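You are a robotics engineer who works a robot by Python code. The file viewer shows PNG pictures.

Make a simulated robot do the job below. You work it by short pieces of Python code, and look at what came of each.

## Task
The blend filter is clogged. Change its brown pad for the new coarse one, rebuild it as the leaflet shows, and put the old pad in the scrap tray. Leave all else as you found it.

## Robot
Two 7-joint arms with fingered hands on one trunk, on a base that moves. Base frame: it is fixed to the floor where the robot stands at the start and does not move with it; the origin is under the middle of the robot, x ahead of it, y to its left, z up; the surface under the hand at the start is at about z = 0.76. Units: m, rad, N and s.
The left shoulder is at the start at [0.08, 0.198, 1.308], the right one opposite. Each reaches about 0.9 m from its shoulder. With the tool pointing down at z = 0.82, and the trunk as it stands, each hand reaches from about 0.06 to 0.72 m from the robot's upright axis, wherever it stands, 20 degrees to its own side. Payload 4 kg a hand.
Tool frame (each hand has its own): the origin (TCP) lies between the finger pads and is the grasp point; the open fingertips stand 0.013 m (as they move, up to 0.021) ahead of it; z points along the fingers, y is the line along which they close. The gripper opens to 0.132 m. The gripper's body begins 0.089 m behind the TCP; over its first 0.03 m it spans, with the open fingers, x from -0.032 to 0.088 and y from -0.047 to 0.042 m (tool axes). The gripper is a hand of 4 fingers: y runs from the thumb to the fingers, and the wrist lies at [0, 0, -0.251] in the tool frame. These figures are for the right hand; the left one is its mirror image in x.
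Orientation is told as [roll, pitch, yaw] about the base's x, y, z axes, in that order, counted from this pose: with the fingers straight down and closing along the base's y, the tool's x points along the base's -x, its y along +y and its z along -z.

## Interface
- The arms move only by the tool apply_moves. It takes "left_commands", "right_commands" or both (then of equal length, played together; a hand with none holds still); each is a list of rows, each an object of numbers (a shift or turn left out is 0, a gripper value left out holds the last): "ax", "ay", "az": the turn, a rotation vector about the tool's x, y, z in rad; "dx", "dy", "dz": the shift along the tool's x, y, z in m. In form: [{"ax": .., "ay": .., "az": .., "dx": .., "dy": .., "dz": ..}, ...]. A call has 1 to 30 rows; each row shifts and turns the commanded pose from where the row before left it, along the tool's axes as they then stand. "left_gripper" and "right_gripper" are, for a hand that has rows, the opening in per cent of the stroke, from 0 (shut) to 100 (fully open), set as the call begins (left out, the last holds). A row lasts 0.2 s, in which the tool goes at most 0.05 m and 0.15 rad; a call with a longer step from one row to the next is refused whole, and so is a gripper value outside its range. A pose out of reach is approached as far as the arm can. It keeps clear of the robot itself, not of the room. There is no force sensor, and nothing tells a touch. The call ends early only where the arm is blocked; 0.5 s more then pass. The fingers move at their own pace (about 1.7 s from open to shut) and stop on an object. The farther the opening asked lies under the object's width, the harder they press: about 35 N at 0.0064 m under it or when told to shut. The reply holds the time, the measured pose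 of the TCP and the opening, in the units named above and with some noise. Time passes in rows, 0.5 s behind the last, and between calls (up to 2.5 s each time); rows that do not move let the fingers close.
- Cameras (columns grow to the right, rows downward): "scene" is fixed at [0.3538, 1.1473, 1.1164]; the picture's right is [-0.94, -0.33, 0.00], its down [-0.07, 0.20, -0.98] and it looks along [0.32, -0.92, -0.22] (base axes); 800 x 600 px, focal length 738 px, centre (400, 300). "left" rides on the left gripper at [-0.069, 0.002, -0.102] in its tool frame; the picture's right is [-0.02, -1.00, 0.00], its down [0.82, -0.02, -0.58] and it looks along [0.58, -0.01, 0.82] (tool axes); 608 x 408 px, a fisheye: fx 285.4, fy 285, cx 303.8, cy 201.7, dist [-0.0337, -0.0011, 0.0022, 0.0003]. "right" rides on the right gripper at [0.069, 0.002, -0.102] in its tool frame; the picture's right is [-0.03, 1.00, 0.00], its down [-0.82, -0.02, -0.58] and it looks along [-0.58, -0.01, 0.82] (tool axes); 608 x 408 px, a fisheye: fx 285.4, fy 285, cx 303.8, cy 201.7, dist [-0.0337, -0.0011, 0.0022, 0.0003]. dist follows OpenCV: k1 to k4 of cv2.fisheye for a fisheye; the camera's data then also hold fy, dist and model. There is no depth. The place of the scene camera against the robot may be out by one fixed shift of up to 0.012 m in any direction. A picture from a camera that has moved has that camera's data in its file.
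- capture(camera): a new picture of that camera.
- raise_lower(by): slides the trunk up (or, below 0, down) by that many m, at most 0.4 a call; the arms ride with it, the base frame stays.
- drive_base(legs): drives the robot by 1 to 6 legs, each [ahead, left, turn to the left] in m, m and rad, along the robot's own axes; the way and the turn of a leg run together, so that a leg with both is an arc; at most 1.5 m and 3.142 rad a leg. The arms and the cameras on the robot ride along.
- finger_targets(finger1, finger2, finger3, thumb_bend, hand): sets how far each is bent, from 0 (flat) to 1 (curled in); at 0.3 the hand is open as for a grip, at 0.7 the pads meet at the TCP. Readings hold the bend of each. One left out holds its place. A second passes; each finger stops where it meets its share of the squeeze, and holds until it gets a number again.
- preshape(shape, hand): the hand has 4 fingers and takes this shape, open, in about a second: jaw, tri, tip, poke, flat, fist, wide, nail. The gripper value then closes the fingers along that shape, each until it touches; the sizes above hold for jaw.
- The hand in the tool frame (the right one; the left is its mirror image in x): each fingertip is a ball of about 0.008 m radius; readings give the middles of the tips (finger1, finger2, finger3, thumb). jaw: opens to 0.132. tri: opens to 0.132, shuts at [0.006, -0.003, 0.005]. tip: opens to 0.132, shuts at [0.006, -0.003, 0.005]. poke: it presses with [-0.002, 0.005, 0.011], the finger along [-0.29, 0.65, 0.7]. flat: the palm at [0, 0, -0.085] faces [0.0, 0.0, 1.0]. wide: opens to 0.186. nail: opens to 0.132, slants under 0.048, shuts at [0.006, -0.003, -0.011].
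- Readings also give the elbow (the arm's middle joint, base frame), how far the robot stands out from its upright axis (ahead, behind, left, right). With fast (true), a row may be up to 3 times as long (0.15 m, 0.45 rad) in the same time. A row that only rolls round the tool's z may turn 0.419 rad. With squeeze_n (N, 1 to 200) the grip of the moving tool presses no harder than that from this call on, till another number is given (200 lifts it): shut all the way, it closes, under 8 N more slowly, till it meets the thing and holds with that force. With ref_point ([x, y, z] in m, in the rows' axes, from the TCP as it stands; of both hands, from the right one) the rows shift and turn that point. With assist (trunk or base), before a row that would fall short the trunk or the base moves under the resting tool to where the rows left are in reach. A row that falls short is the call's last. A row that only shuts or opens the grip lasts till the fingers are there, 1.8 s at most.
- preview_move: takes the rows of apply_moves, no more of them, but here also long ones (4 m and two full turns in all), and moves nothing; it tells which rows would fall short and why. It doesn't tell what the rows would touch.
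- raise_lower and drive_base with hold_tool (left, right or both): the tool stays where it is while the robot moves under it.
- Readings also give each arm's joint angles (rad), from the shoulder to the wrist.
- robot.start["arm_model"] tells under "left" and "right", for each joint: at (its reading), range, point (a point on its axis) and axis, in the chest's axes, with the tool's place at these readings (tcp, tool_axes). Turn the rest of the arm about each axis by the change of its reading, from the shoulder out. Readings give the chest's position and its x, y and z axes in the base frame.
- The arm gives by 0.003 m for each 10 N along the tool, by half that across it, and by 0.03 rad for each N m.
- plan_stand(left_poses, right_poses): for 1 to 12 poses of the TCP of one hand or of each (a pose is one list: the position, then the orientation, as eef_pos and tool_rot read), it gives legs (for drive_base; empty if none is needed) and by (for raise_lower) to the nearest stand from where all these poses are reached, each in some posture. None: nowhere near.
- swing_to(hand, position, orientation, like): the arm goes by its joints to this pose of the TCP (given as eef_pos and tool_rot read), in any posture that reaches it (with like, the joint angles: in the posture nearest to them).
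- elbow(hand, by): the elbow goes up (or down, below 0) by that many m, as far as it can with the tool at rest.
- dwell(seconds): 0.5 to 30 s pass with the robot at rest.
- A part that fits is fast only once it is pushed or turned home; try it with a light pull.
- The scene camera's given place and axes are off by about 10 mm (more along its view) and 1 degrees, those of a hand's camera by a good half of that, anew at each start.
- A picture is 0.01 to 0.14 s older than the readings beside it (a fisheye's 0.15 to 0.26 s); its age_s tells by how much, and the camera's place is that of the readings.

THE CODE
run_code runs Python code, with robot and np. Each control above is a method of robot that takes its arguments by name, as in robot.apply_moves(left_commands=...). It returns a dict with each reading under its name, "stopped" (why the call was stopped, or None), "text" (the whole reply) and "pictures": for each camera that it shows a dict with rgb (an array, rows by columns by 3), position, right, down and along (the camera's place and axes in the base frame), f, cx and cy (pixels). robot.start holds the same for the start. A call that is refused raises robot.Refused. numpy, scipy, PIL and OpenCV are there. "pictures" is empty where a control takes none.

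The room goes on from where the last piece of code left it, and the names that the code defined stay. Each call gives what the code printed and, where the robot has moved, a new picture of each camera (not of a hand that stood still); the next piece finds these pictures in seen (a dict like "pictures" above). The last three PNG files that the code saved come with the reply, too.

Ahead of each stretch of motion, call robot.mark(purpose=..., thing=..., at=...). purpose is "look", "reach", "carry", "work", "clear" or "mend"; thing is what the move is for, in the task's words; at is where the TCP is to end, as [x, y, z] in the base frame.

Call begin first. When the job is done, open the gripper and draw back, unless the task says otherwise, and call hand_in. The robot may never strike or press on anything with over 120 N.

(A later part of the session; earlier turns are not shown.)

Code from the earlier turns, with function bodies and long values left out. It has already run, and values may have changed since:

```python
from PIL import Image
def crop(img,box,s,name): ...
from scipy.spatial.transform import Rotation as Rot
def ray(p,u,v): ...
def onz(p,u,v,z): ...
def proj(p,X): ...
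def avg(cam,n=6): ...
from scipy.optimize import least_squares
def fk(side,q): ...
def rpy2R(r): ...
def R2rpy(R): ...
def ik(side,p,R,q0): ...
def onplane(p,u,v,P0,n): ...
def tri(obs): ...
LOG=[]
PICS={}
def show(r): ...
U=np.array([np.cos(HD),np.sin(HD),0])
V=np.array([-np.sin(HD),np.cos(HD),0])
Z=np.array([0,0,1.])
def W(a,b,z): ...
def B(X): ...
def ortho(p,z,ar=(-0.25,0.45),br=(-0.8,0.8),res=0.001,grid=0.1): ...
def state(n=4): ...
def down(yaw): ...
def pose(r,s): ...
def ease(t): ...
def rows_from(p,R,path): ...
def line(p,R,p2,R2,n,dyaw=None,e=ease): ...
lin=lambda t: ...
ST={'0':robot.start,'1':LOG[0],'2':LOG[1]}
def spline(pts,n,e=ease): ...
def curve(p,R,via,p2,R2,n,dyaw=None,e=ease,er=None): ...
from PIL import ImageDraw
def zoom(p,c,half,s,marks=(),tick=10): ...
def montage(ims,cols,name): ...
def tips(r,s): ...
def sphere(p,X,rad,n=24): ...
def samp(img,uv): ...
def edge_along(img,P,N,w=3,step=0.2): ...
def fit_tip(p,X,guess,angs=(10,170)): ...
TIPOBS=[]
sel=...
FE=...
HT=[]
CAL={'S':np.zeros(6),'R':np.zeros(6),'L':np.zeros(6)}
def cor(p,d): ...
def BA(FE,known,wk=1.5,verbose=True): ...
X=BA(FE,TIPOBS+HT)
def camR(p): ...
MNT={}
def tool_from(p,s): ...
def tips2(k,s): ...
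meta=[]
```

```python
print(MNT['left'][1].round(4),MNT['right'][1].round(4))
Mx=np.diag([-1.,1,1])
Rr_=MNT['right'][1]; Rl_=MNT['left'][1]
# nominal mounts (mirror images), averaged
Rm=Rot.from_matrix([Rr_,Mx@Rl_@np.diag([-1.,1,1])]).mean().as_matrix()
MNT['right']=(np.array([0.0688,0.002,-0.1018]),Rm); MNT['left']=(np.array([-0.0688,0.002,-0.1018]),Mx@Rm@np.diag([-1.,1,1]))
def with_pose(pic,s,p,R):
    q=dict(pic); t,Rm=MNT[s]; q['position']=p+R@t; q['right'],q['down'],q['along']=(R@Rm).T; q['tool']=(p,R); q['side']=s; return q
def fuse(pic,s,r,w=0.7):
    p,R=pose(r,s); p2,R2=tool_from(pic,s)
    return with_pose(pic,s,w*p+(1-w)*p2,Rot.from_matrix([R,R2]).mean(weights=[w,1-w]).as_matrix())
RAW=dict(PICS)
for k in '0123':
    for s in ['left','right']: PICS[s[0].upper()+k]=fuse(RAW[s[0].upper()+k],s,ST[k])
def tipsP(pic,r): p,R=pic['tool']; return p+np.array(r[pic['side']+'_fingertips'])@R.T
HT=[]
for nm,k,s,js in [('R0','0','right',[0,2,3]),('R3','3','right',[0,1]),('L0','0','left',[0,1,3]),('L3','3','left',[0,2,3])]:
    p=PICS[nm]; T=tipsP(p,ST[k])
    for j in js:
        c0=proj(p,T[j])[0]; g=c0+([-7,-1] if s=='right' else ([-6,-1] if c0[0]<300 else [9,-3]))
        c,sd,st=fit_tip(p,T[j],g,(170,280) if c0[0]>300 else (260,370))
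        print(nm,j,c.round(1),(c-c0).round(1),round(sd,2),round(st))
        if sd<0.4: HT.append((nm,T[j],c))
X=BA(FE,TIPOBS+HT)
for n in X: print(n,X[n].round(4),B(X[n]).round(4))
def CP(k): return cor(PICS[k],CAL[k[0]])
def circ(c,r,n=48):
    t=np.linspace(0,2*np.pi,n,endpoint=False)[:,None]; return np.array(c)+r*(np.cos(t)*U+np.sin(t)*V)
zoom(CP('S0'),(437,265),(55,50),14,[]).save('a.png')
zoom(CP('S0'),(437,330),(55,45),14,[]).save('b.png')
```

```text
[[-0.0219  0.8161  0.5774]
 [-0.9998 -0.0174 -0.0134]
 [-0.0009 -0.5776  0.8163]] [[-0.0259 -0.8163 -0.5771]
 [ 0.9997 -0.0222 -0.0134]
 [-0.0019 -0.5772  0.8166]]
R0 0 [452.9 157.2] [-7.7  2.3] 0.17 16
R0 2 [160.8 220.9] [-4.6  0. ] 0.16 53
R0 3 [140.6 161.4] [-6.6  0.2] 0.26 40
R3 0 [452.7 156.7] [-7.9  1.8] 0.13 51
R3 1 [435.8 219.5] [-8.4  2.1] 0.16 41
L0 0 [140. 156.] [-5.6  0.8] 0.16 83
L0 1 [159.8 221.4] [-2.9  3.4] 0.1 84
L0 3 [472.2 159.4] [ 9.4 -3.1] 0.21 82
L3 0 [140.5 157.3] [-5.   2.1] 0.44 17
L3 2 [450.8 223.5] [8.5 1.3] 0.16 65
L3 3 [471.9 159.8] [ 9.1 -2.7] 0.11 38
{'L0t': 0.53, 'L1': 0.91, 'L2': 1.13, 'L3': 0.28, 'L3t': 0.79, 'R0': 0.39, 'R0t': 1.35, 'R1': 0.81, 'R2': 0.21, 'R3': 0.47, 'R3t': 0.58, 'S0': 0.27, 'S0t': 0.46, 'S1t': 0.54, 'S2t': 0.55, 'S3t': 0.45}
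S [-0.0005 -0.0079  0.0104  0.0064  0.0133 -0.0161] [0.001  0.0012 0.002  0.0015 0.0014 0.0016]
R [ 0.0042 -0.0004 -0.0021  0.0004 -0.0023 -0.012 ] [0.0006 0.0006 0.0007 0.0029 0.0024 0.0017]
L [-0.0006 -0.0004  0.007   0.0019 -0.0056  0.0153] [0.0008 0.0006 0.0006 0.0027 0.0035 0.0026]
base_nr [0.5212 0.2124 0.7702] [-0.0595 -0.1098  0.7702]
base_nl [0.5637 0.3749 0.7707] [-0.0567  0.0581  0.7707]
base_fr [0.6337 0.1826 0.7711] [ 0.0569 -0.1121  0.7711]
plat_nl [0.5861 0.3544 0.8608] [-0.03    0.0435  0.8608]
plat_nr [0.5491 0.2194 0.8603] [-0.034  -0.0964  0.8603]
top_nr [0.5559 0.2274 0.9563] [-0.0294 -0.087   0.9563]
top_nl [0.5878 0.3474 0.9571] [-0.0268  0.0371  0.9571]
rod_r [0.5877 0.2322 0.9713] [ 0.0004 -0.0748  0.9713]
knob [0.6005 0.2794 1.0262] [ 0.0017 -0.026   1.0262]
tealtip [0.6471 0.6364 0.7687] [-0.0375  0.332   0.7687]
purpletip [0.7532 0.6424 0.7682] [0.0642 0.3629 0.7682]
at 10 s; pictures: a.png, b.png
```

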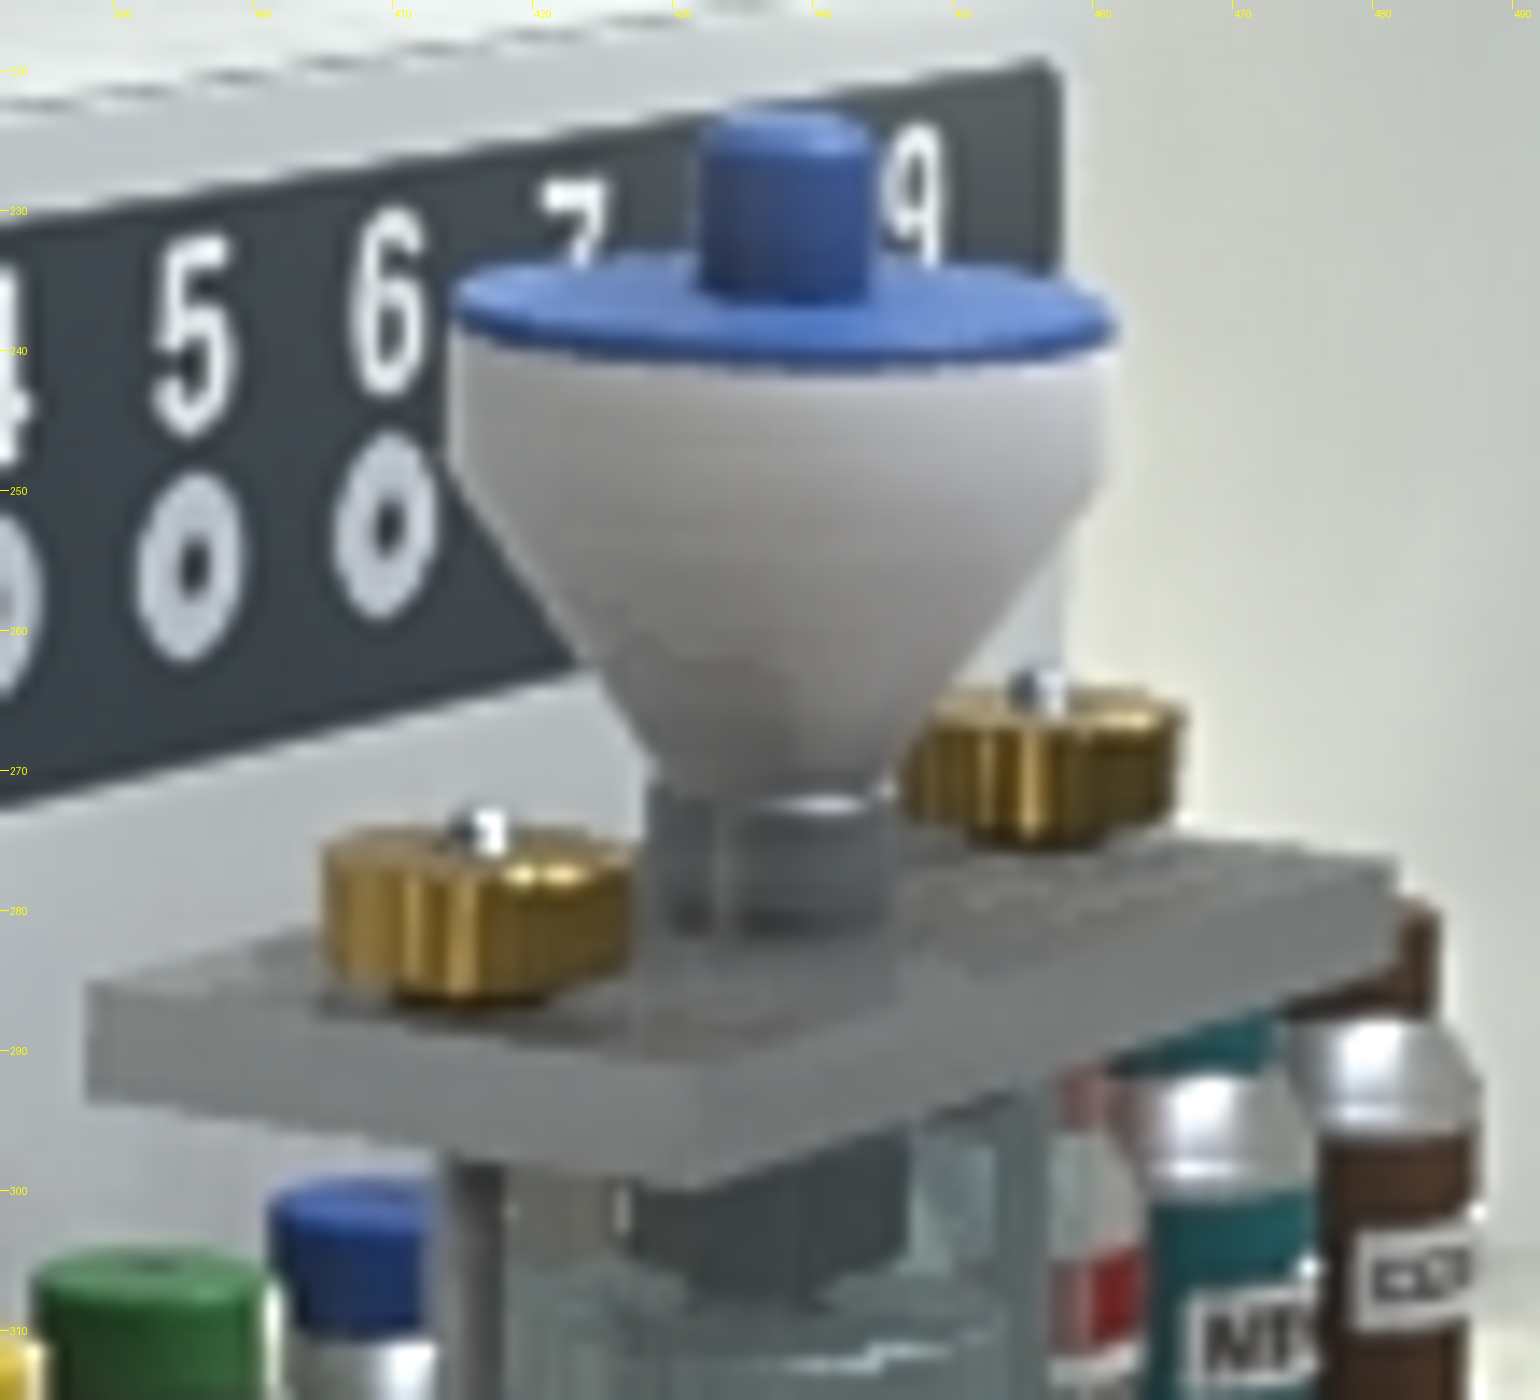

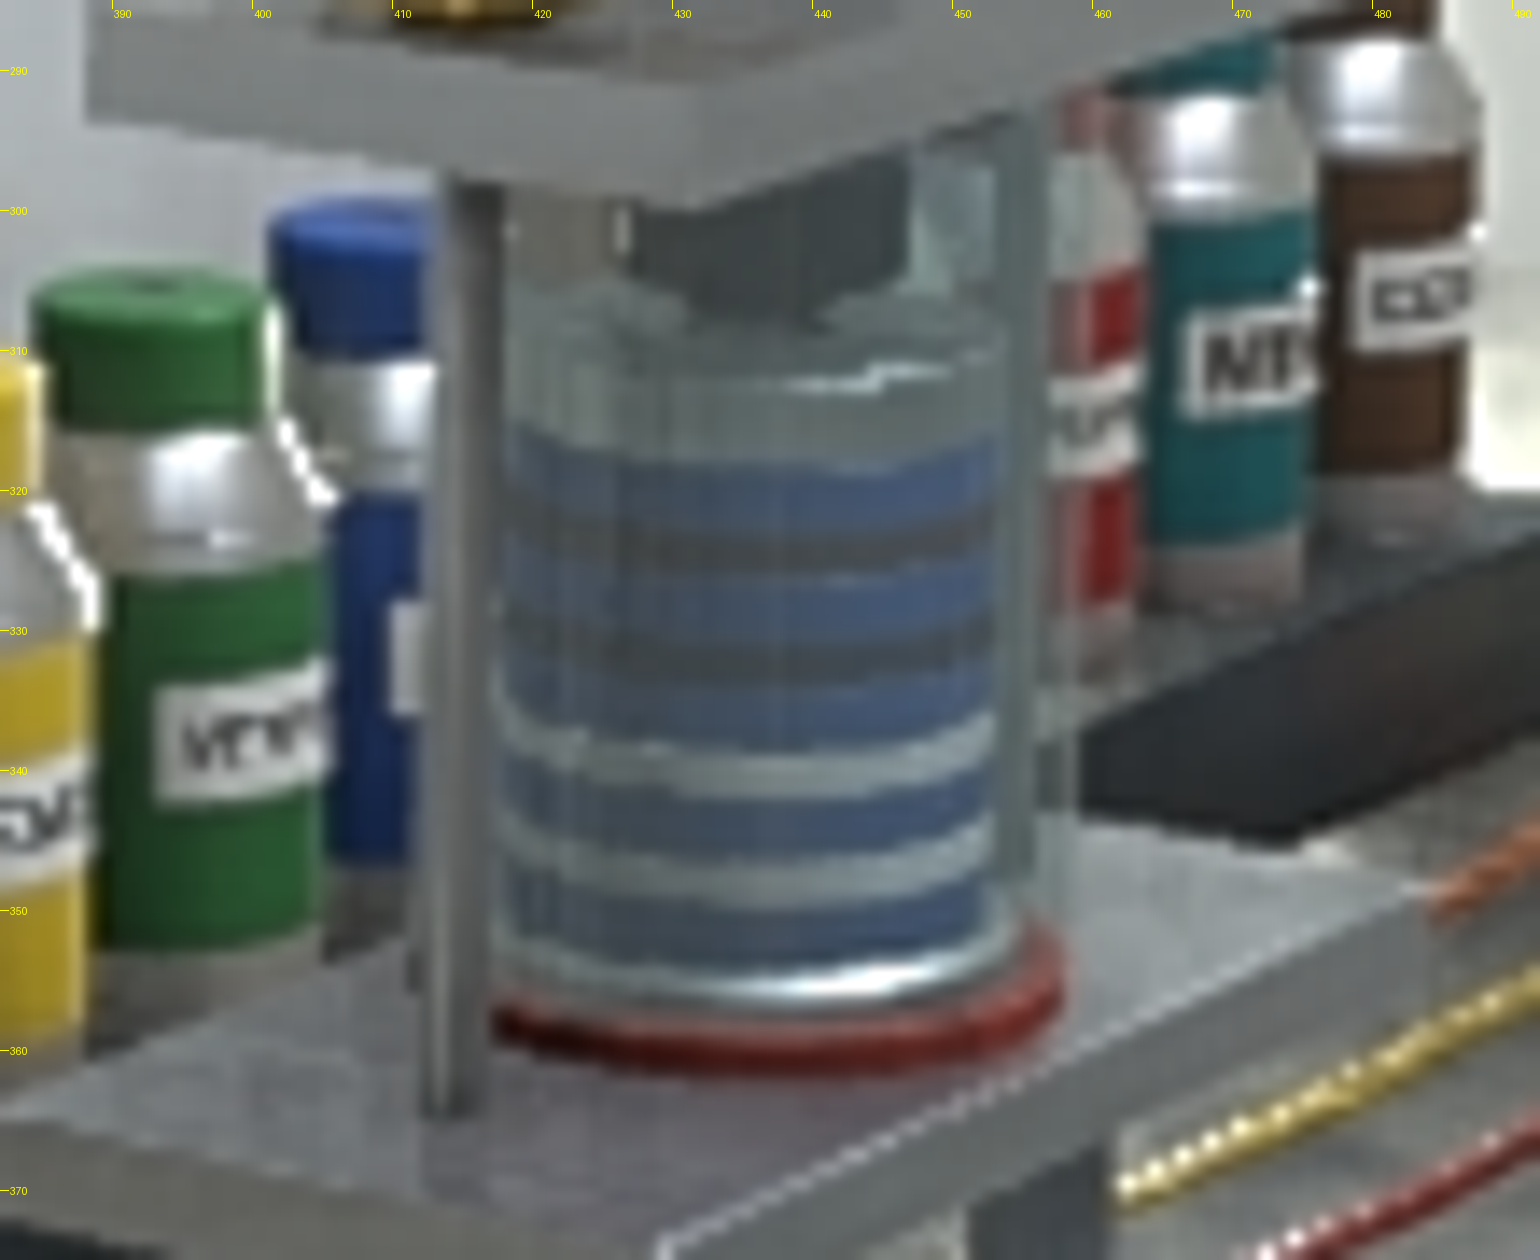

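```python
HD=-0.260; U=np.array([np.cos(HD),np.sin(HD),0]); V=np.array([-np.sin(HD),np.cos(HD),0]); O=np.array([0.6003,0.2795,0.])
Sc=CP('S0')
nv=O-Sc['position']; nv[2]=0; nv/=np.linalg.norm(nv); lat=np.cross(nv,Z)
def side(u,v,c=None,off=0):
    c=O if c is None else c
    X=onplane(Sc,u,v,c-nv*off,nv); return round(float((X-c)@lat),4),round(float(X[2]),4)
for n,uv in dict(lidL=(414.3,236.5),lidR=(461.8,238.3),bandL=(414.2,247),bandR=(461,249),knobL=(432.2,226),knobR=(444.2,226),sockL=(428.2,271),sockR=(445.8,271.5),sockB=(445.5,280),blackL=(426.8,303.5),blackR=(447,304),stackL=(418,316),stackR=(453.8,316),glassR=(459,330),oring=(458,355)).items(): print(n,side(*uv))
for n,v in dict(greytop=312.6,blue5top=318.3,browntop=322.9,blue4top=326.1,darktop=330.6,blue3top=334,w2top=338.7,b2top=342,w1top=346.6,b1top=349.9,b1bot=354.5).items(): print(n,side(436.5,v,off=0.022))
cL=W(0,0.049,0); cR=W(0,-0.049,0)
for n,uv in dict(nutL=(405,276),nutR=(427.2,276.5),nutLb=(405,283.5),rodtop=(416.2,272.7),rodl=(413.5,300),rodr=(418,300),hubl=(410,286),hubr=(421.5,286)).items(): print(n,side(*uv,c=cL))
print('plate', [B(onz(Sc,u,v,0.9567)).round(4) for u,v in [(388.2,285.3),(430.8,291.6),(481.6,277)]], side(388.2,285.3,c=W(0.028,0.062,0)),side(388.2,293.7,c=W(0.028,0.062,0)))
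def box(a,b,z): 
    c=np.array([W(a,b,z),W(a,-b,z),W(-a,-b,z),W(-a,b,z),W(a,b,z)]); return np.concatenate([np.linspace(c[i],c[i+1],25) for i in range(4)])
M=[circ(W(0,0,1.0105),0.029),circ(W(0,0,1.026),0.0075),circ(W(0,0.049,0.9675),0.013),circ(W(0,-0.049,0.9675),0.013),box(0.028,0.062,0.9567),box(0.032,0.070,0.8605),circ(W(0,0,0.8625),0.027)]
montage([zoom(CP('S0'),(437,300),(60,85),6,[proj(CP('S0'),m) for m in M]),zoom(CP('R3'),(295,250),(75,100),5,[proj(CP('R3'),m) for m in M])],2,'a.png')
```

```text
lidL (-0.0286, 1.0106)
lidR (0.0289, 1.0098)
bandL (-0.0284, 0.9978)
bandR (0.0284, 0.9968)
knobL (-0.0073, 1.0238)
knobR (0.0072, 1.0242)
sockL (-0.0106, 0.9687)
sockR (0.0109, 0.9686)
sockB (0.0108, 0.9581)
blackL (-0.0113, 0.928)
blackR (0.0136, 0.9281)
stackL (-0.0217, 0.9118)
stackR (0.0225, 0.9132)
glassR (0.0295, 0.8955)
oring (0.0294, 0.8633)
greytop (0.001, 0.9219)
blue5top (0.0012, 0.9148)
browntop (0.0014, 0.9091)
blue4top (0.0015, 0.9051)
darktop (0.0016, 0.8995)
blue3top (0.0018, 0.8952)
w2top (0.0019, 0.8894)
b2top (0.0021, 0.8852)
w1top (0.0022, 0.8794)
b1top (0.0023, 0.8752)
b1bot (0.0025, 0.8694)
nutL (-0.012, 0.9692)
nutR (0.0139, 0.9694)
nutLb (-0.0119, 0.9603)
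rodtop (0.001, 0.9735)
rodl (-0.0015, 0.9409)
rodr (0.0038, 0.941)
hubl (-0.0059, 0.9575)
hubr (0.0075, 0.9579)
plate [array([0.0298, 0.0612, 0.9567]), array([-0.0292,  0.0615,  0.9567]), array([-0.0307, -0.0597,  0.9567])] (-0.001, 0.957) (-0.0009, 0.9469)
at 10 s; pictures: a.png
```

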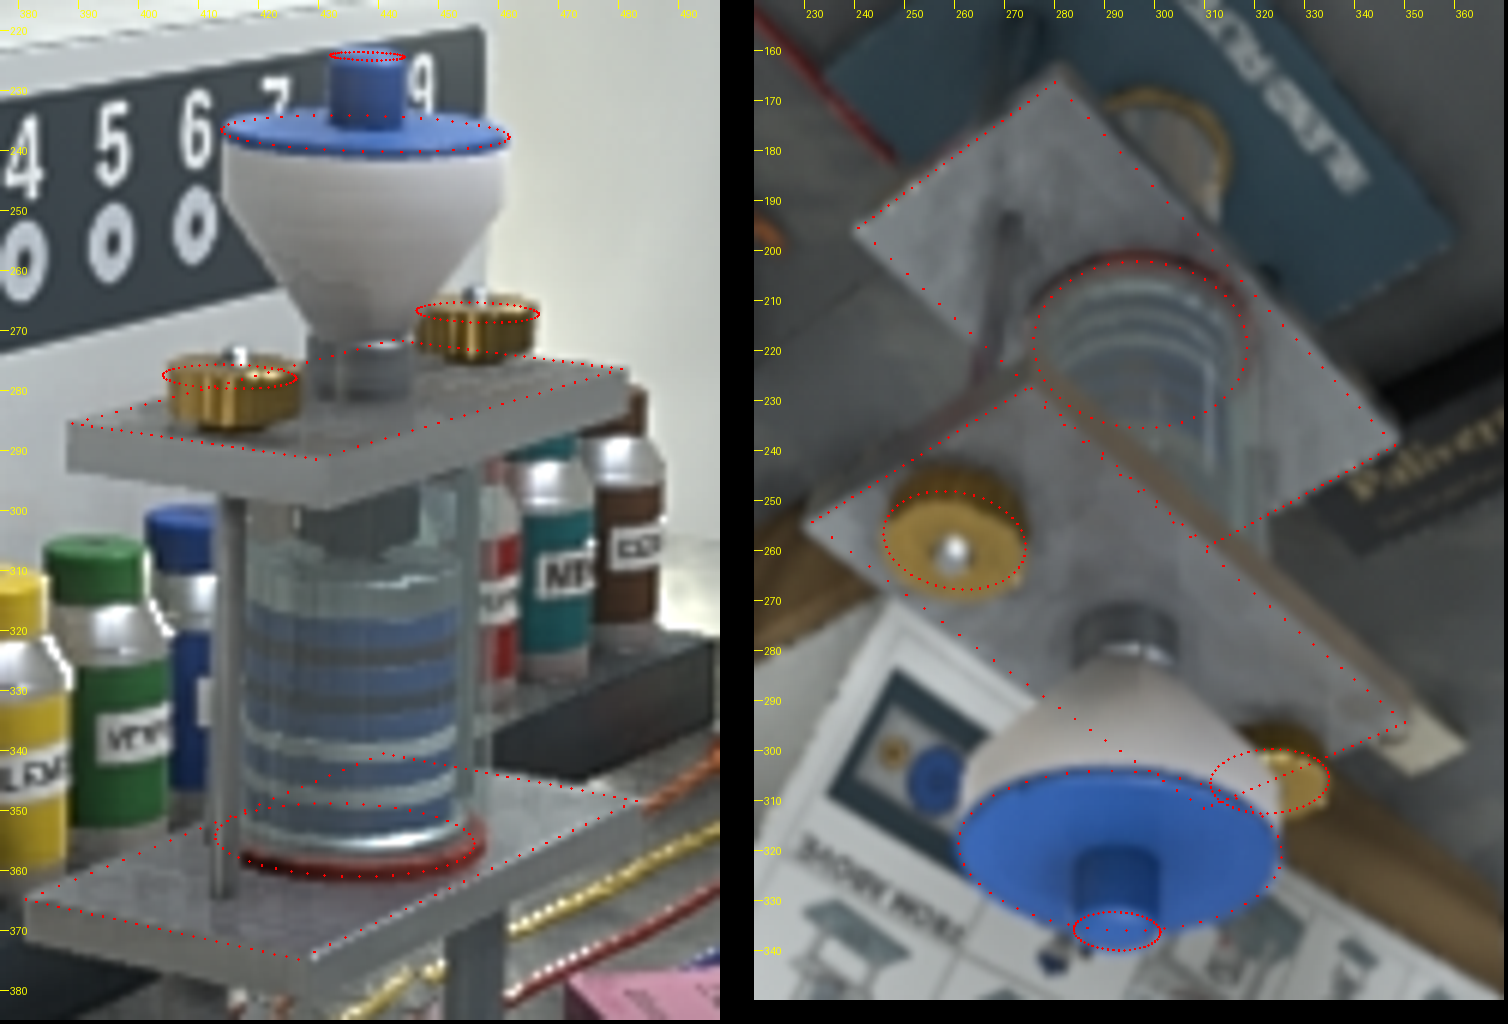

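```python
CMD={s:PICS[s[0].upper()+'3']['tool'] for s in ['left','right']}
LAST=[ST['3']]
def blend(s,r,g):
    p,R=CMD[s]; pm,Rm=pose(r,s)
    CMD[s]=(p+g*(pm-p),Rot.from_rotvec(g*Rot.from_matrix(Rm@R.T).as_rotvec()).as_matrix()@R)
def brief(r,sides=('left','right')):
    print('t',r['t'],'stopped',r['stopped'])
    for s in sides:
        p,R=pose(r,s); e=R2rpy(R)
        print(s,'B',B(p).round(4),'err',np.round([(p-CMD[s][0])@U,(p-CMD[s][0])@V,(p-CMD[s][0])[2]],4),'tilt',e[:2].round(3),'yaw',round((e[2]-HD+np.pi)%(2*np.pi)-np.pi,3),'roterr',Rot.from_matrix(R@CMD[s][1].T).as_rotvec().round(3),'w',r[s+'_grip_width'],'j',r[s+'_joint angles'])
        print('   tips',r[s+'_fingertips'],r[s+'_bend'])
    for k in r:
        if k not in KNOWN: print('  ',k,':',r[k])
KNOWN=set(robot.start)|{"left joints allow a turn about the tool's z of","right joints allow a turn about the tool's z of"}
def run(left=None,right=None,lg=None,rg=None,g=0.5,check=True,quiet=False,**kw):
    paths={s:p for s,p in [('left',left),('right',right)] if p}
    n=max(len(p) for p in paths.values())
    for s in paths: paths[s]=list(paths[s])+[paths[s][-1]]*(n-len(paths[s]))
    a={s+'_commands':rows_from(*CMD[s],paths[s]) for s in paths}
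    if check:
        pv=robot.preview_move(**a)
        if 'short' in pv['text']: raise RuntimeError(pv['text'])
    if lg is not None: a['left_gripper']=float(lg)
    if rg is not None: a['right_gripper']=float(rg)
    r=robot.apply_moves(**a,**kw); LOG.append(r); LAST[0]=r
    for s in paths: CMD[s]=paths[s][-1]
    if not quiet or r['stopped']: brief(r,paths)
    if r['stopped']:
        for s in paths: CMD[s]=pose(r,s)
        raise RuntimeError(r['stopped'])
    for s in paths: blend(s,r,g)
    return r
def to(s,p2,yaw=None,n=None,via=(),dyaw=None,v=0.03,er=None):
    p,R=CMD[s]; R2=R if yaw is None else down(HD+yaw)
    pts=np.array([p]+list(via)+[p2]); L=np.linalg.norm(np.diff(pts,axis=0),axis=1).sum()
    ang=abs(dyaw) if dyaw is not None else np.linalg.norm(Rot.from_matrix(R2@R.T).as_rotvec())
    if n is None: n=int(max(np.ceil(L/v),np.ceil(ang/0.14),2))
    return curve(p,R,via,p2,R2,n,dyaw,er=er or lin)
def hold(s,n=1): return [CMD[s]]*n
def pct(w): return float(np.clip(w/0.132*100,0,100))
NP=[4]
def look(cams=('scene','left','right'),n=3):
    k=str(NP[0]); NP[0]+=1; ST[k]=LAST[0]; out={}
    for c in cams:
        p=avg(c,n); key=c[0].upper()+k; RAW[key]=p
        PICS[key]=p if c=='scene' else fuse(p,c,LAST[0]); out[c[0].upper()]=CP(key)
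    print('look',k); return out
robot.mark(purpose='reach',thing='funnel with its lid',at=W(0,0,1.011).tolist())
r=run(right=to('right',W(0,0,1.012),0.9,via=[W(-0.02,-0.025,1.035)],v=0.02),rg=pct(0.072))
P=look(('scene','right'))
montage([zoom(P['S'],(437,235),(70,60),7,[sphere(P['S'],t,0.008) for t in tips(r,'right')]),zoom(P['R'],(304,220),(140,120),3,[proj(P['R'],circ(W(0,0,1.0105),0.029))]+[sphere(P['R'],t,0.008) for t in tips(r,'right')],tick=20)],2,'a.png')
```

```text
t 12.1 stopped None
right B [0.0005 0.0015 1.0131] err [0.0005 0.0015 0.0011] tilt [-0.004  0.   ] yaw 0.9 roterr [-0.003 -0.002 -0.   ] w 0.0723 j [-0.546, 0.122, 1.026, 0.745, 2.211, 2.423, 0.311]
   tips [[0.0177, 0.044, 0.0045], [-0.0186, 0.0437, 0.005], [-0.0178, -0.0441, 0.0055], [0.0178, -0.0443, 0.0046]] [0.48, 0.48, 0.48, 0.48]
look 4
at 12 s; pictures: scene, right, a.png
```

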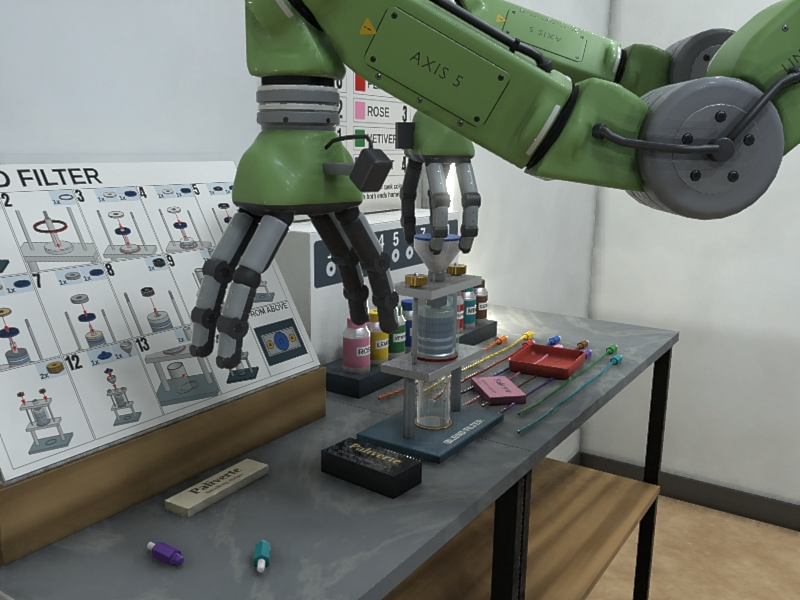

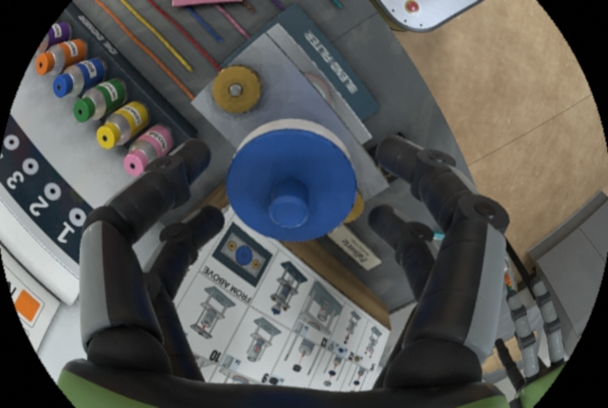

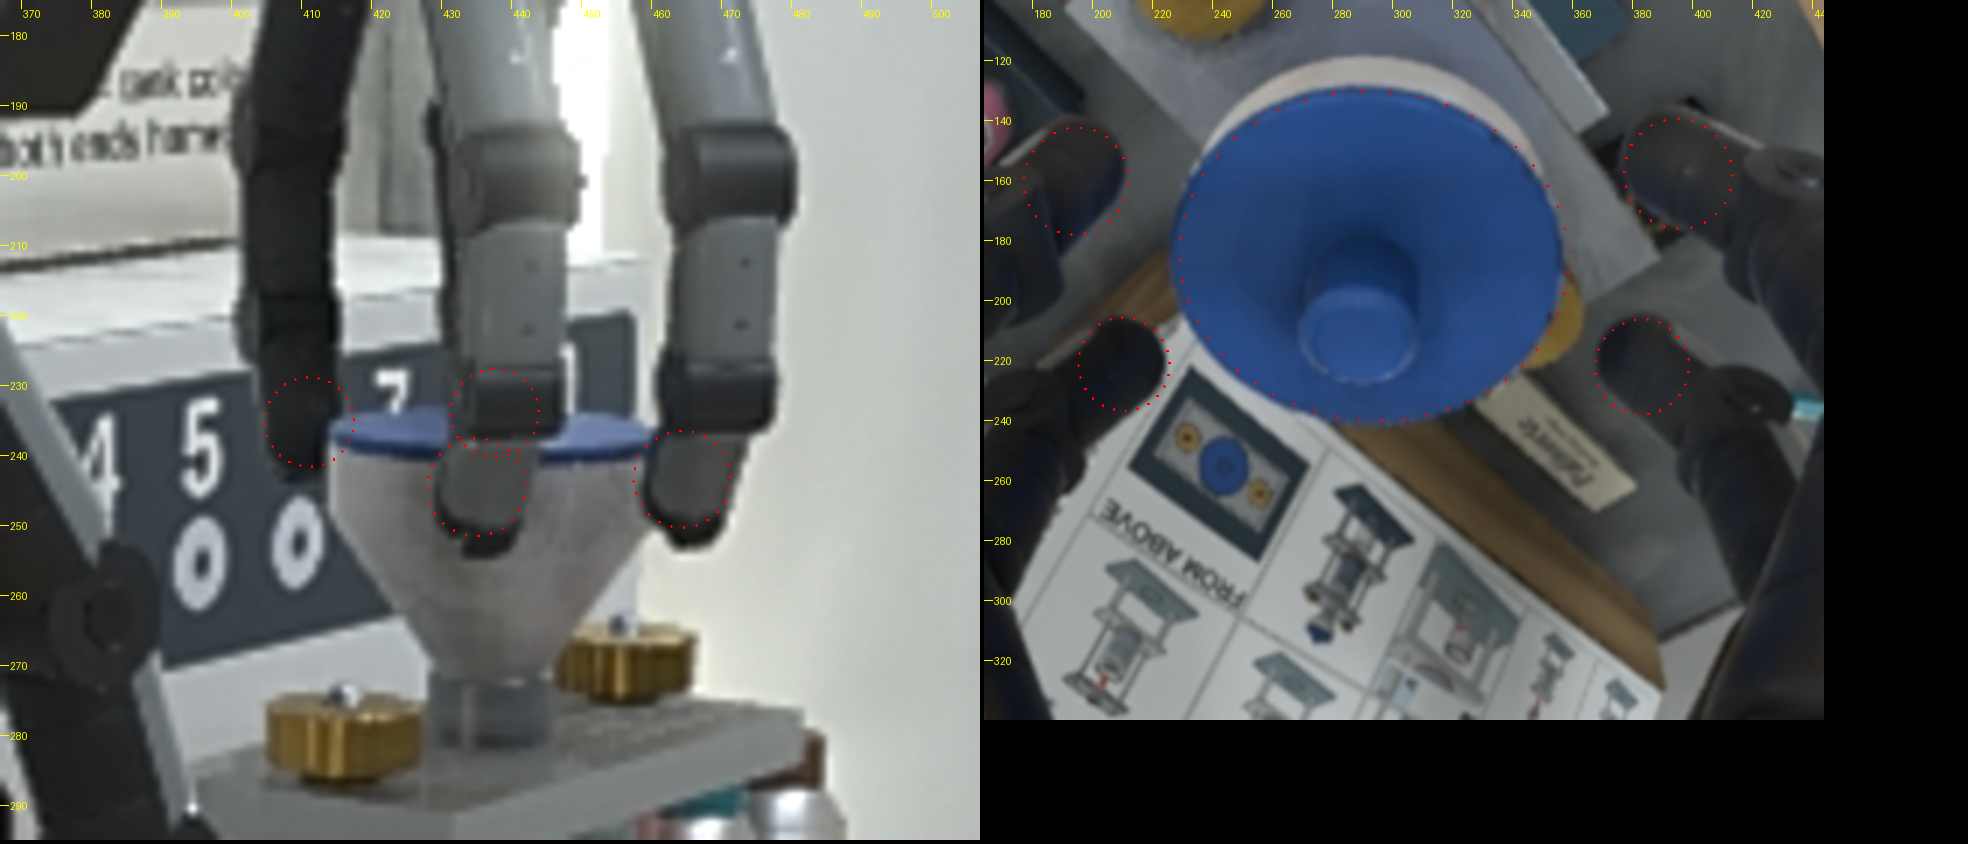

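```python
def circfit(r,s):
    T=np.array(r[s+'_fingertips'])
    f=lambda x:np.hypot(T[:,0]-x[0],T[:,1]-x[1])-x[2]
    x=least_squares(f,[0,0,0.03]); p,R=pose(r,s); c=np.array([x.x[0],x.x[1],T[:,2].mean()])
    print('tip circle: centre in tool',c.round(4),'radius of thing',round(x.x[2]-0.008,4),'res',x.fun.round(4),'B',B(p+R@c).round(4)); return c
run(right=to('right',W(0,0,1.0065),0.9,n=2),quiet=True)
r=run(right=hold('right'),rg=0,squeeze_n=15,g=0)
circfit(r,'right')
P=look(('scene','right'))
montage([zoom(P['S'],(437,255),(60,50),8,[sphere(P['S'],t,0.008) for t in tips(r,'right')]),zoom(P['R'],(304,200),(120,100),4,[proj(P['R'],circ(W(0,0,1.0105),0.029))]+[sphere(P['R'],t,0.008) for t in tips(r,'right')],tick=20)],2,'a.png')
```

```text
t 14.7 stopped None
right B [0.0004 0.001  1.0058] err [ 0.0003  0.0006 -0.0003] tilt [-0.004  0.   ] yaw 0.898 roterr [-0.001 -0.002 -0.001] w 0.0414 j [-0.546, 0.117, 1.009, 0.757, 2.224, 2.405, 0.323]
   tips [[0.0178, 0.0294, 0.0046], [-0.0176, 0.0291, 0.0052], [-0.0175, -0.0276, 0.0046], [0.0195, -0.0264, 0.0046]] [0.58, 0.57, 0.58, 0.58]
tip circle: centre in tool [0.0002 0.0009 0.0048] radius of thing 0.0255 res [ 0.0001 -0.0001  0.0001 -0.0001] B [-0.0003  0.0014  1.001 ]
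look 5
at 15 s; pictures: scene, right, a.png
```

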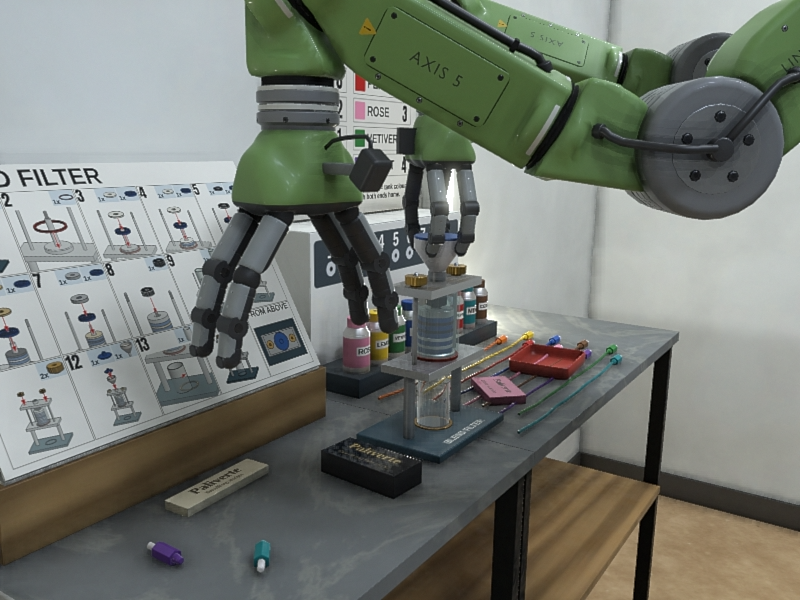

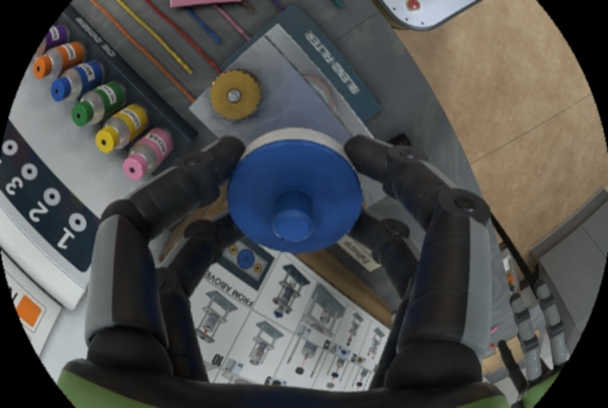

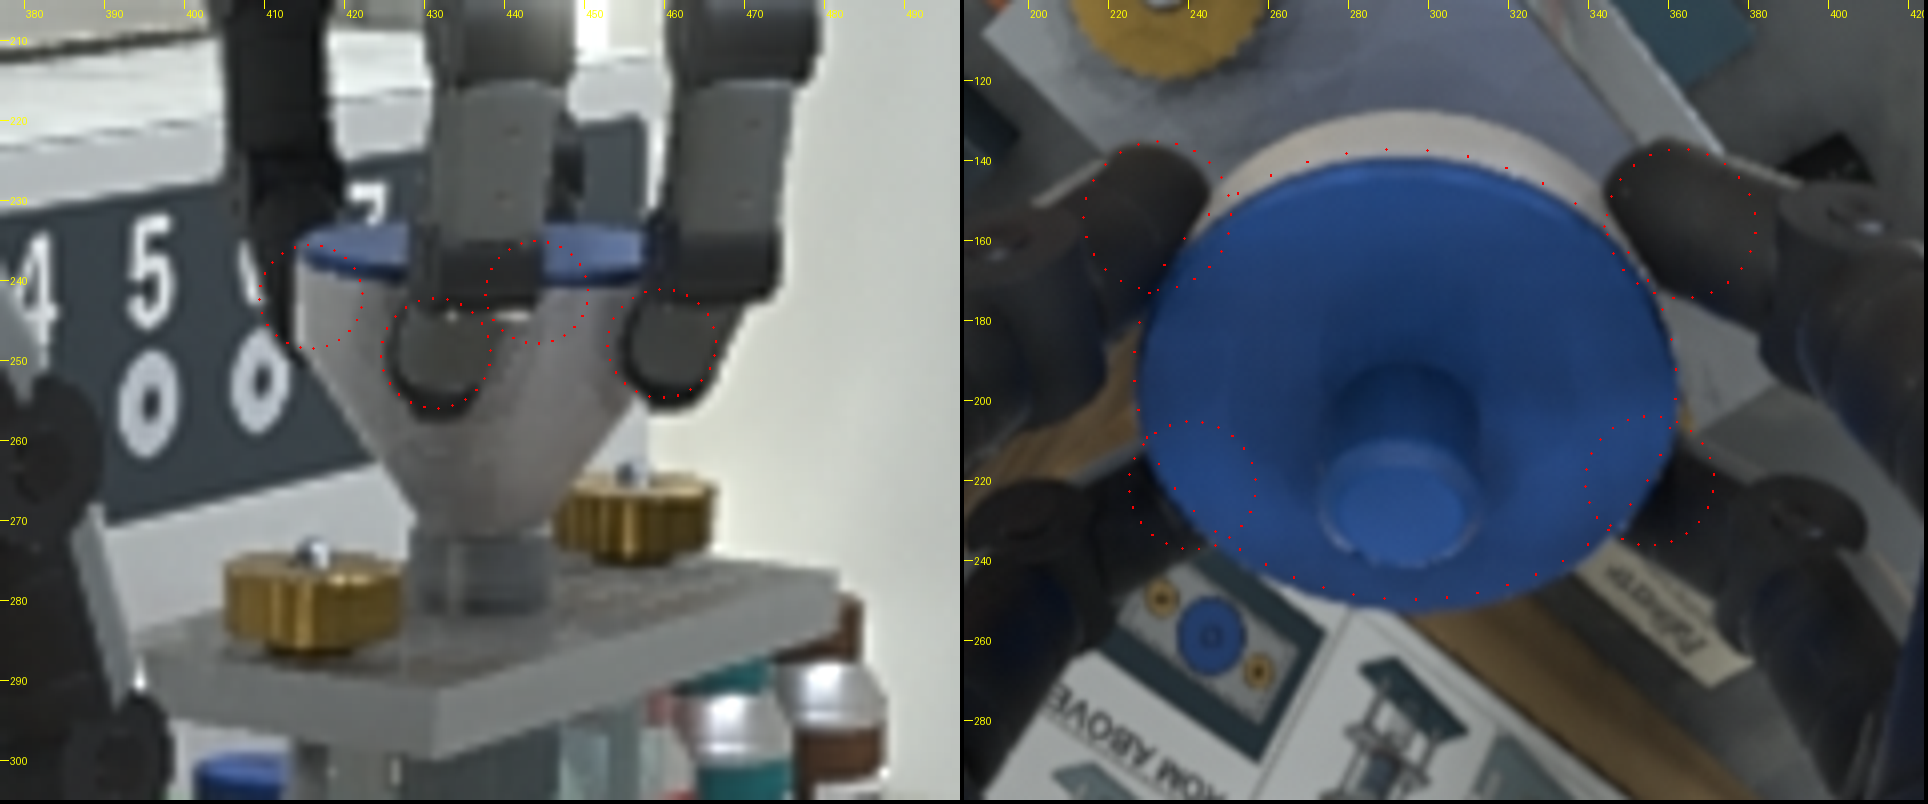

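```python
GR={}; GR['funnel']=CMD['right']
robot.mark(purpose='carry',thing='funnel with its lid',at=W(0,0,1.05).tolist())
p0=CMD['right'][0]
r=run(right=to('right',p0+Z*0.04,n=7))
circfit(r,'right')
P=look(('scene','right'))
montage([zoom(P['S'],(437,245),(60,60),8,[sphere(P['S'],t,0.008) for t in tips(r,'right')]),zoom(P['R'],(304,200),(120,120),4,[sphere(P['R'],t,0.008) for t in tips(r,'right')],tick=20)],2,'a.png')
```

```text
t 16.5 stopped None
right B [-0.0001 -0.0001  1.0475] err [-0.0003 -0.0006  0.0014] tilt [-0.004  0.   ] yaw 0.898 roterr [-0.001 -0.002 -0.001] w 0.0414 j [-0.546, 0.119, 1.138, 0.693, 2.126, 2.534, 0.227]
   tips [[0.0178, 0.0294, 0.0046], [-0.0176, 0.0291, 0.0052], [-0.0175, -0.0276, 0.0046], [0.0195, -0.0264, 0.0046]] [0.58, 0.58, 0.58, 0.58]
tip circle: centre in tool [0.0002 0.0009 0.0048] radius of thing 0.0255 res [ 0.0001 -0.0001  0.0001 -0.0001] B [-0.0009  0.0002  1.0427]
look 6
at 17 s; pictures: scene, right, a.png
```

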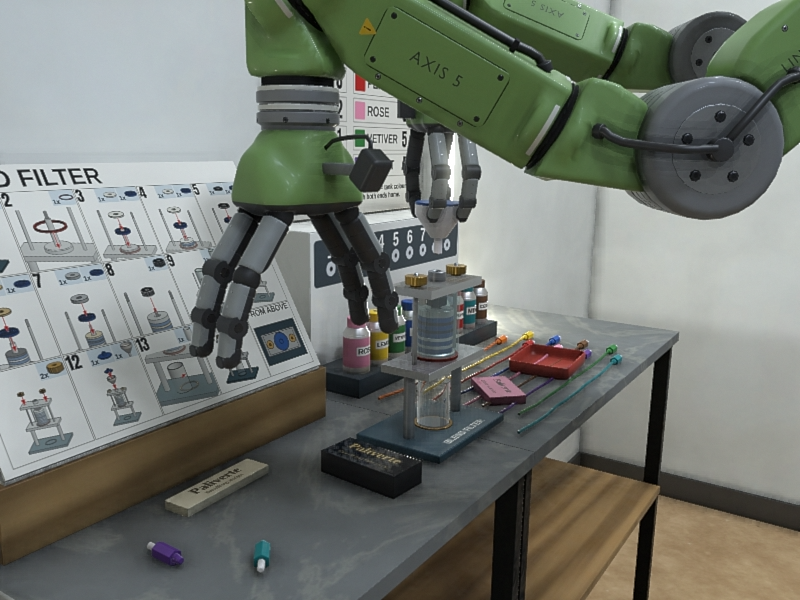

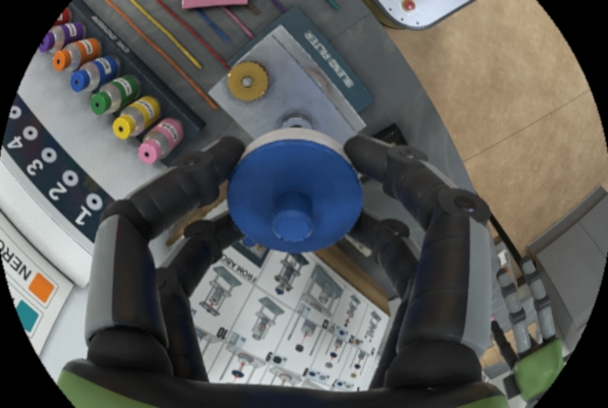

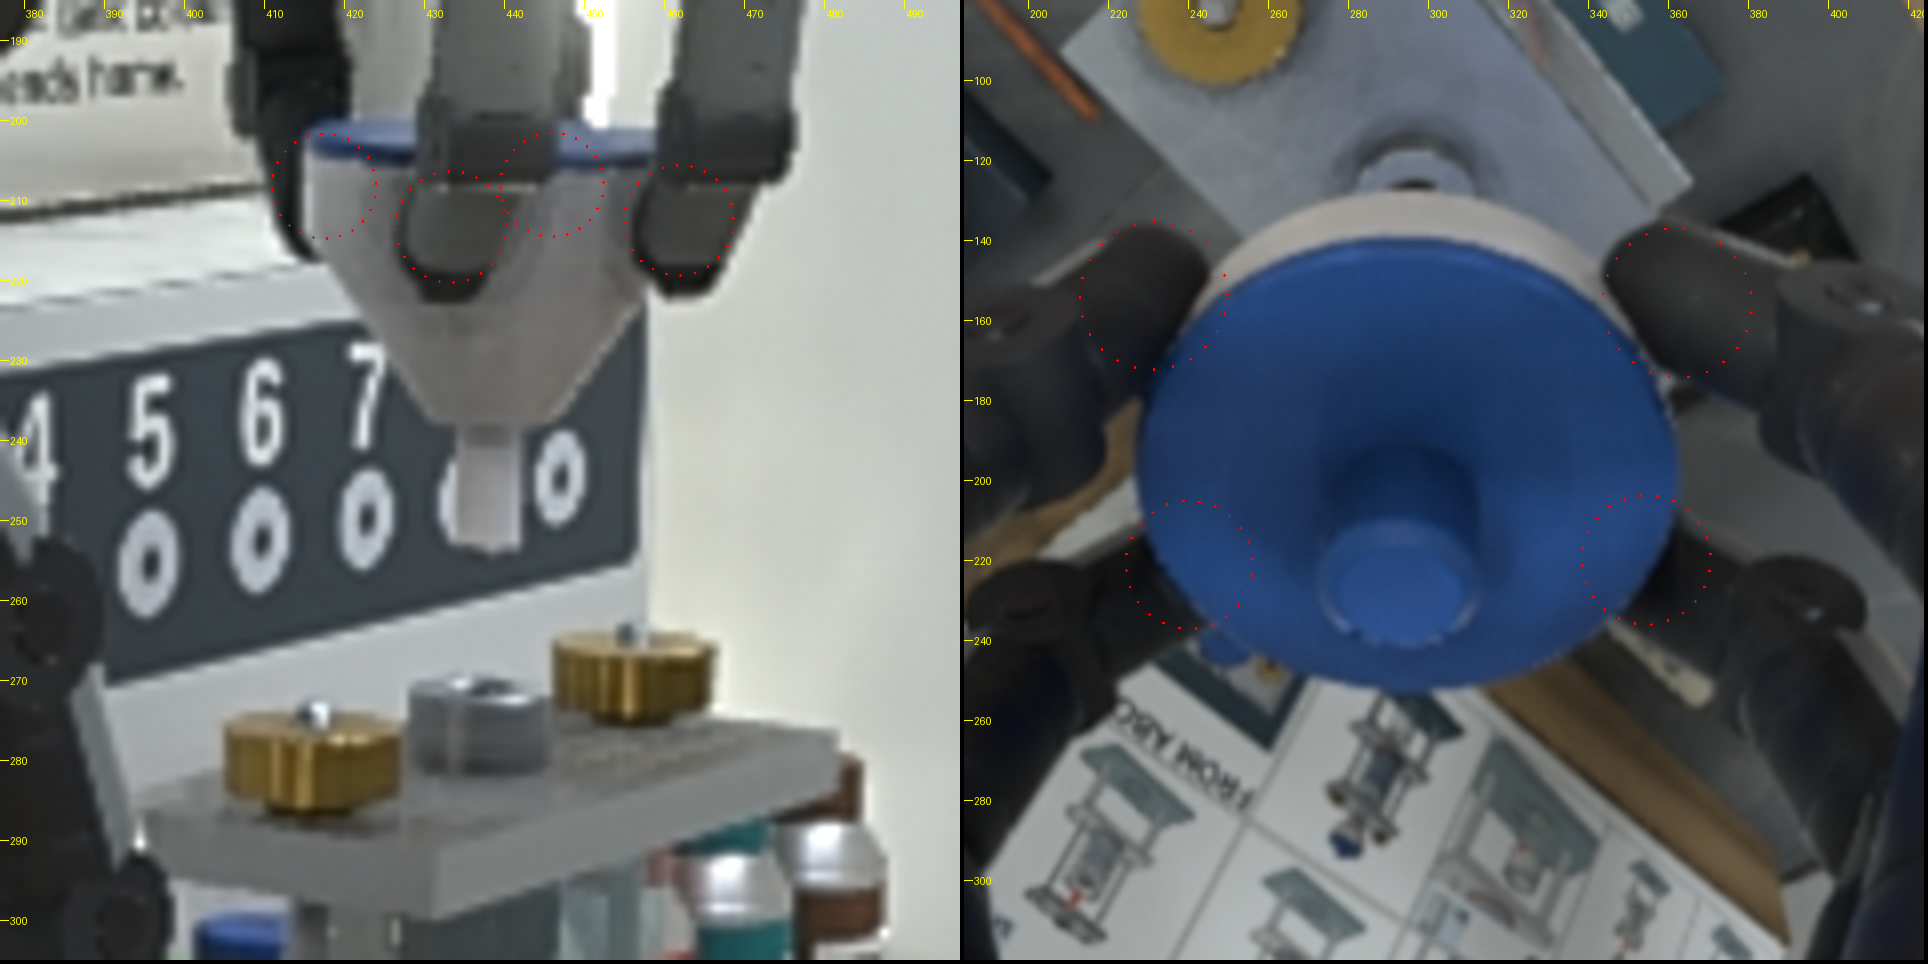

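```python
def virt(s,p,yaw):
    return cor(with_pose(PICS[s[0].upper()+'3'],s,p,down(HD+yaw)),CAL[s[0].upper()])
im=Image.fromarray(P['R']['rgb']).resize((1216,816)); d=ImageDraw.Draw(im)
for i,(pp,yaw) in enumerate([((-0.10,-0.22,0.97),0),((-0.10,-0.22,0.97),-0.15),((-0.12,-0.20,0.97),-0.2),((-0.05,-0.22,0.98),0.1),((-0.02,-0.22,1.0),0.3),((0.0,-0.22,1.03),0.5),((-0.13,-0.16,0.97),1.7)]):
    c=virt('right',W(*pp),yaw); uv=proj(c,[W(0,0,0.90),W(0,0,0.98),W(0,0.048,0.97),W(0,-0.048,0.97)])
    print(pp,yaw,uv.round().tolist())
    d.line([tuple(uv[0]*2),tuple(uv[1]*2)],fill=(255,255,0),width=2); d.line([tuple(uv[2]*2),tuple(uv[3]*2)],fill=(255,0,0),width=2); d.text(tuple(uv[0]*2),str(i),fill=(0,255,0))
im.save('a.png')
```

```text
(-0.1, -0.22, 0.97) 0 [[511.0, 237.0], [546.0, 295.0], [568.0, 279.0], [507.0, 296.0]]
(-0.1, -0.22, 0.97) -0.15 [[531.0, 211.0], [572.0, 267.0], [594.0, 247.0], [532.0, 272.0]]
(-0.12, -0.2, 0.97) -0.2 [[519.0, 221.0], [558.0, 278.0], [583.0, 256.0], [515.0, 286.0]]
(-0.05, -0.22, 0.98) 0.1 [[513.0, 210.0], [553.0, 266.0], [572.0, 256.0], [515.0, 261.0]]
(-0.02, -0.22, 1.0) 0.3 [[494.0, 208.0], [530.0, 262.0], [547.0, 259.0], [497.0, 247.0]]
(0.0, -0.22, 1.03) 0.5 [[469.0, 208.0], [500.0, 257.0], [514.0, 261.0], [471.0, 235.0]]
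(-0.13, -0.16, 0.97) 1.7 [[161.0, 272.0], [136.0, 335.0], [154.0, 348.0], [121.0, 297.0]]
at 17 s; pictures: a.png
```

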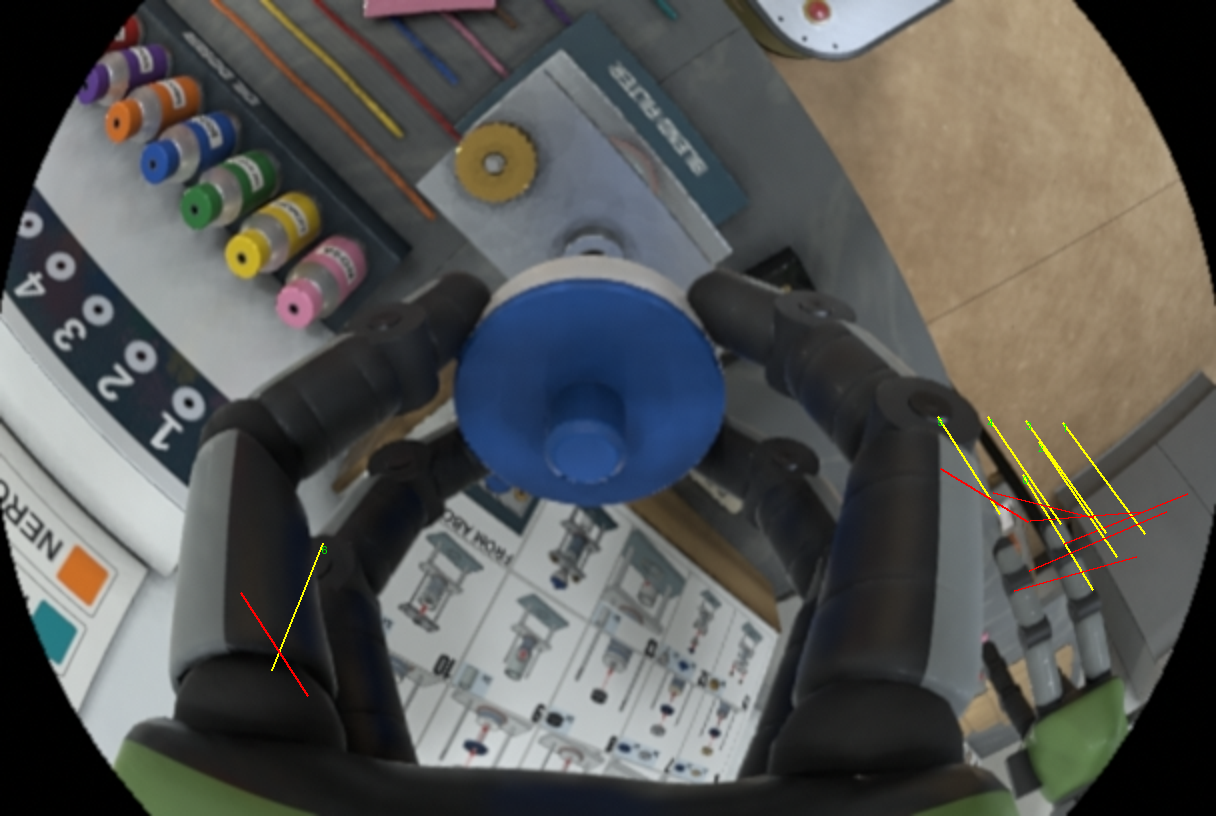

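```python
robot.mark(purpose='reach',thing='left brass nut',at=W(0,0.048,1.0).tolist())
r=robot.preshape(shape='tri',hand='left'); LOG.append(r); LAST[0]=r; brief(r)
```

```text
t 17.4 stopped None
left B [-0.0898  0.3531  0.9829] err [-0.0003  0.0006  0.0007] tilt [-0.001 -0.002] yaw 2.923 roterr [ 0.    -0.001  0.001] w 0.1319 j [0.559, -0.094, 0.714, 1.443, 1.836, 2.869, -0.534]
   tips [[-0.018, 0.0742, 0.0049], [0.0188, 0.0744, 0.0046], [0.0185, -0.0741, 0.0052], [-0.0179, -0.0739, 0.0047]] [0.3, 0.3, 0.3, 0.3]
right B [-0.0002 -0.0001  1.0473] err [-0.0002 -0.0003  0.0005] tilt [-0.004  0.   ] yaw 0.898 roterr [-0.001 -0.001 -0.   ] w 0.0414 j [-0.546, 0.119, 1.138, 0.693, 2.126, 2.536, 0.225]
   tips [[0.0178, 0.0294, 0.0046], [-0.0176, 0.0291, 0.0052], [-0.0175, -0.0276, 0.0046], [0.0195, -0.0264, 0.0046]] [0.58, 0.58, 0.58, 0.58]
at 17 s; pictures: scene
```

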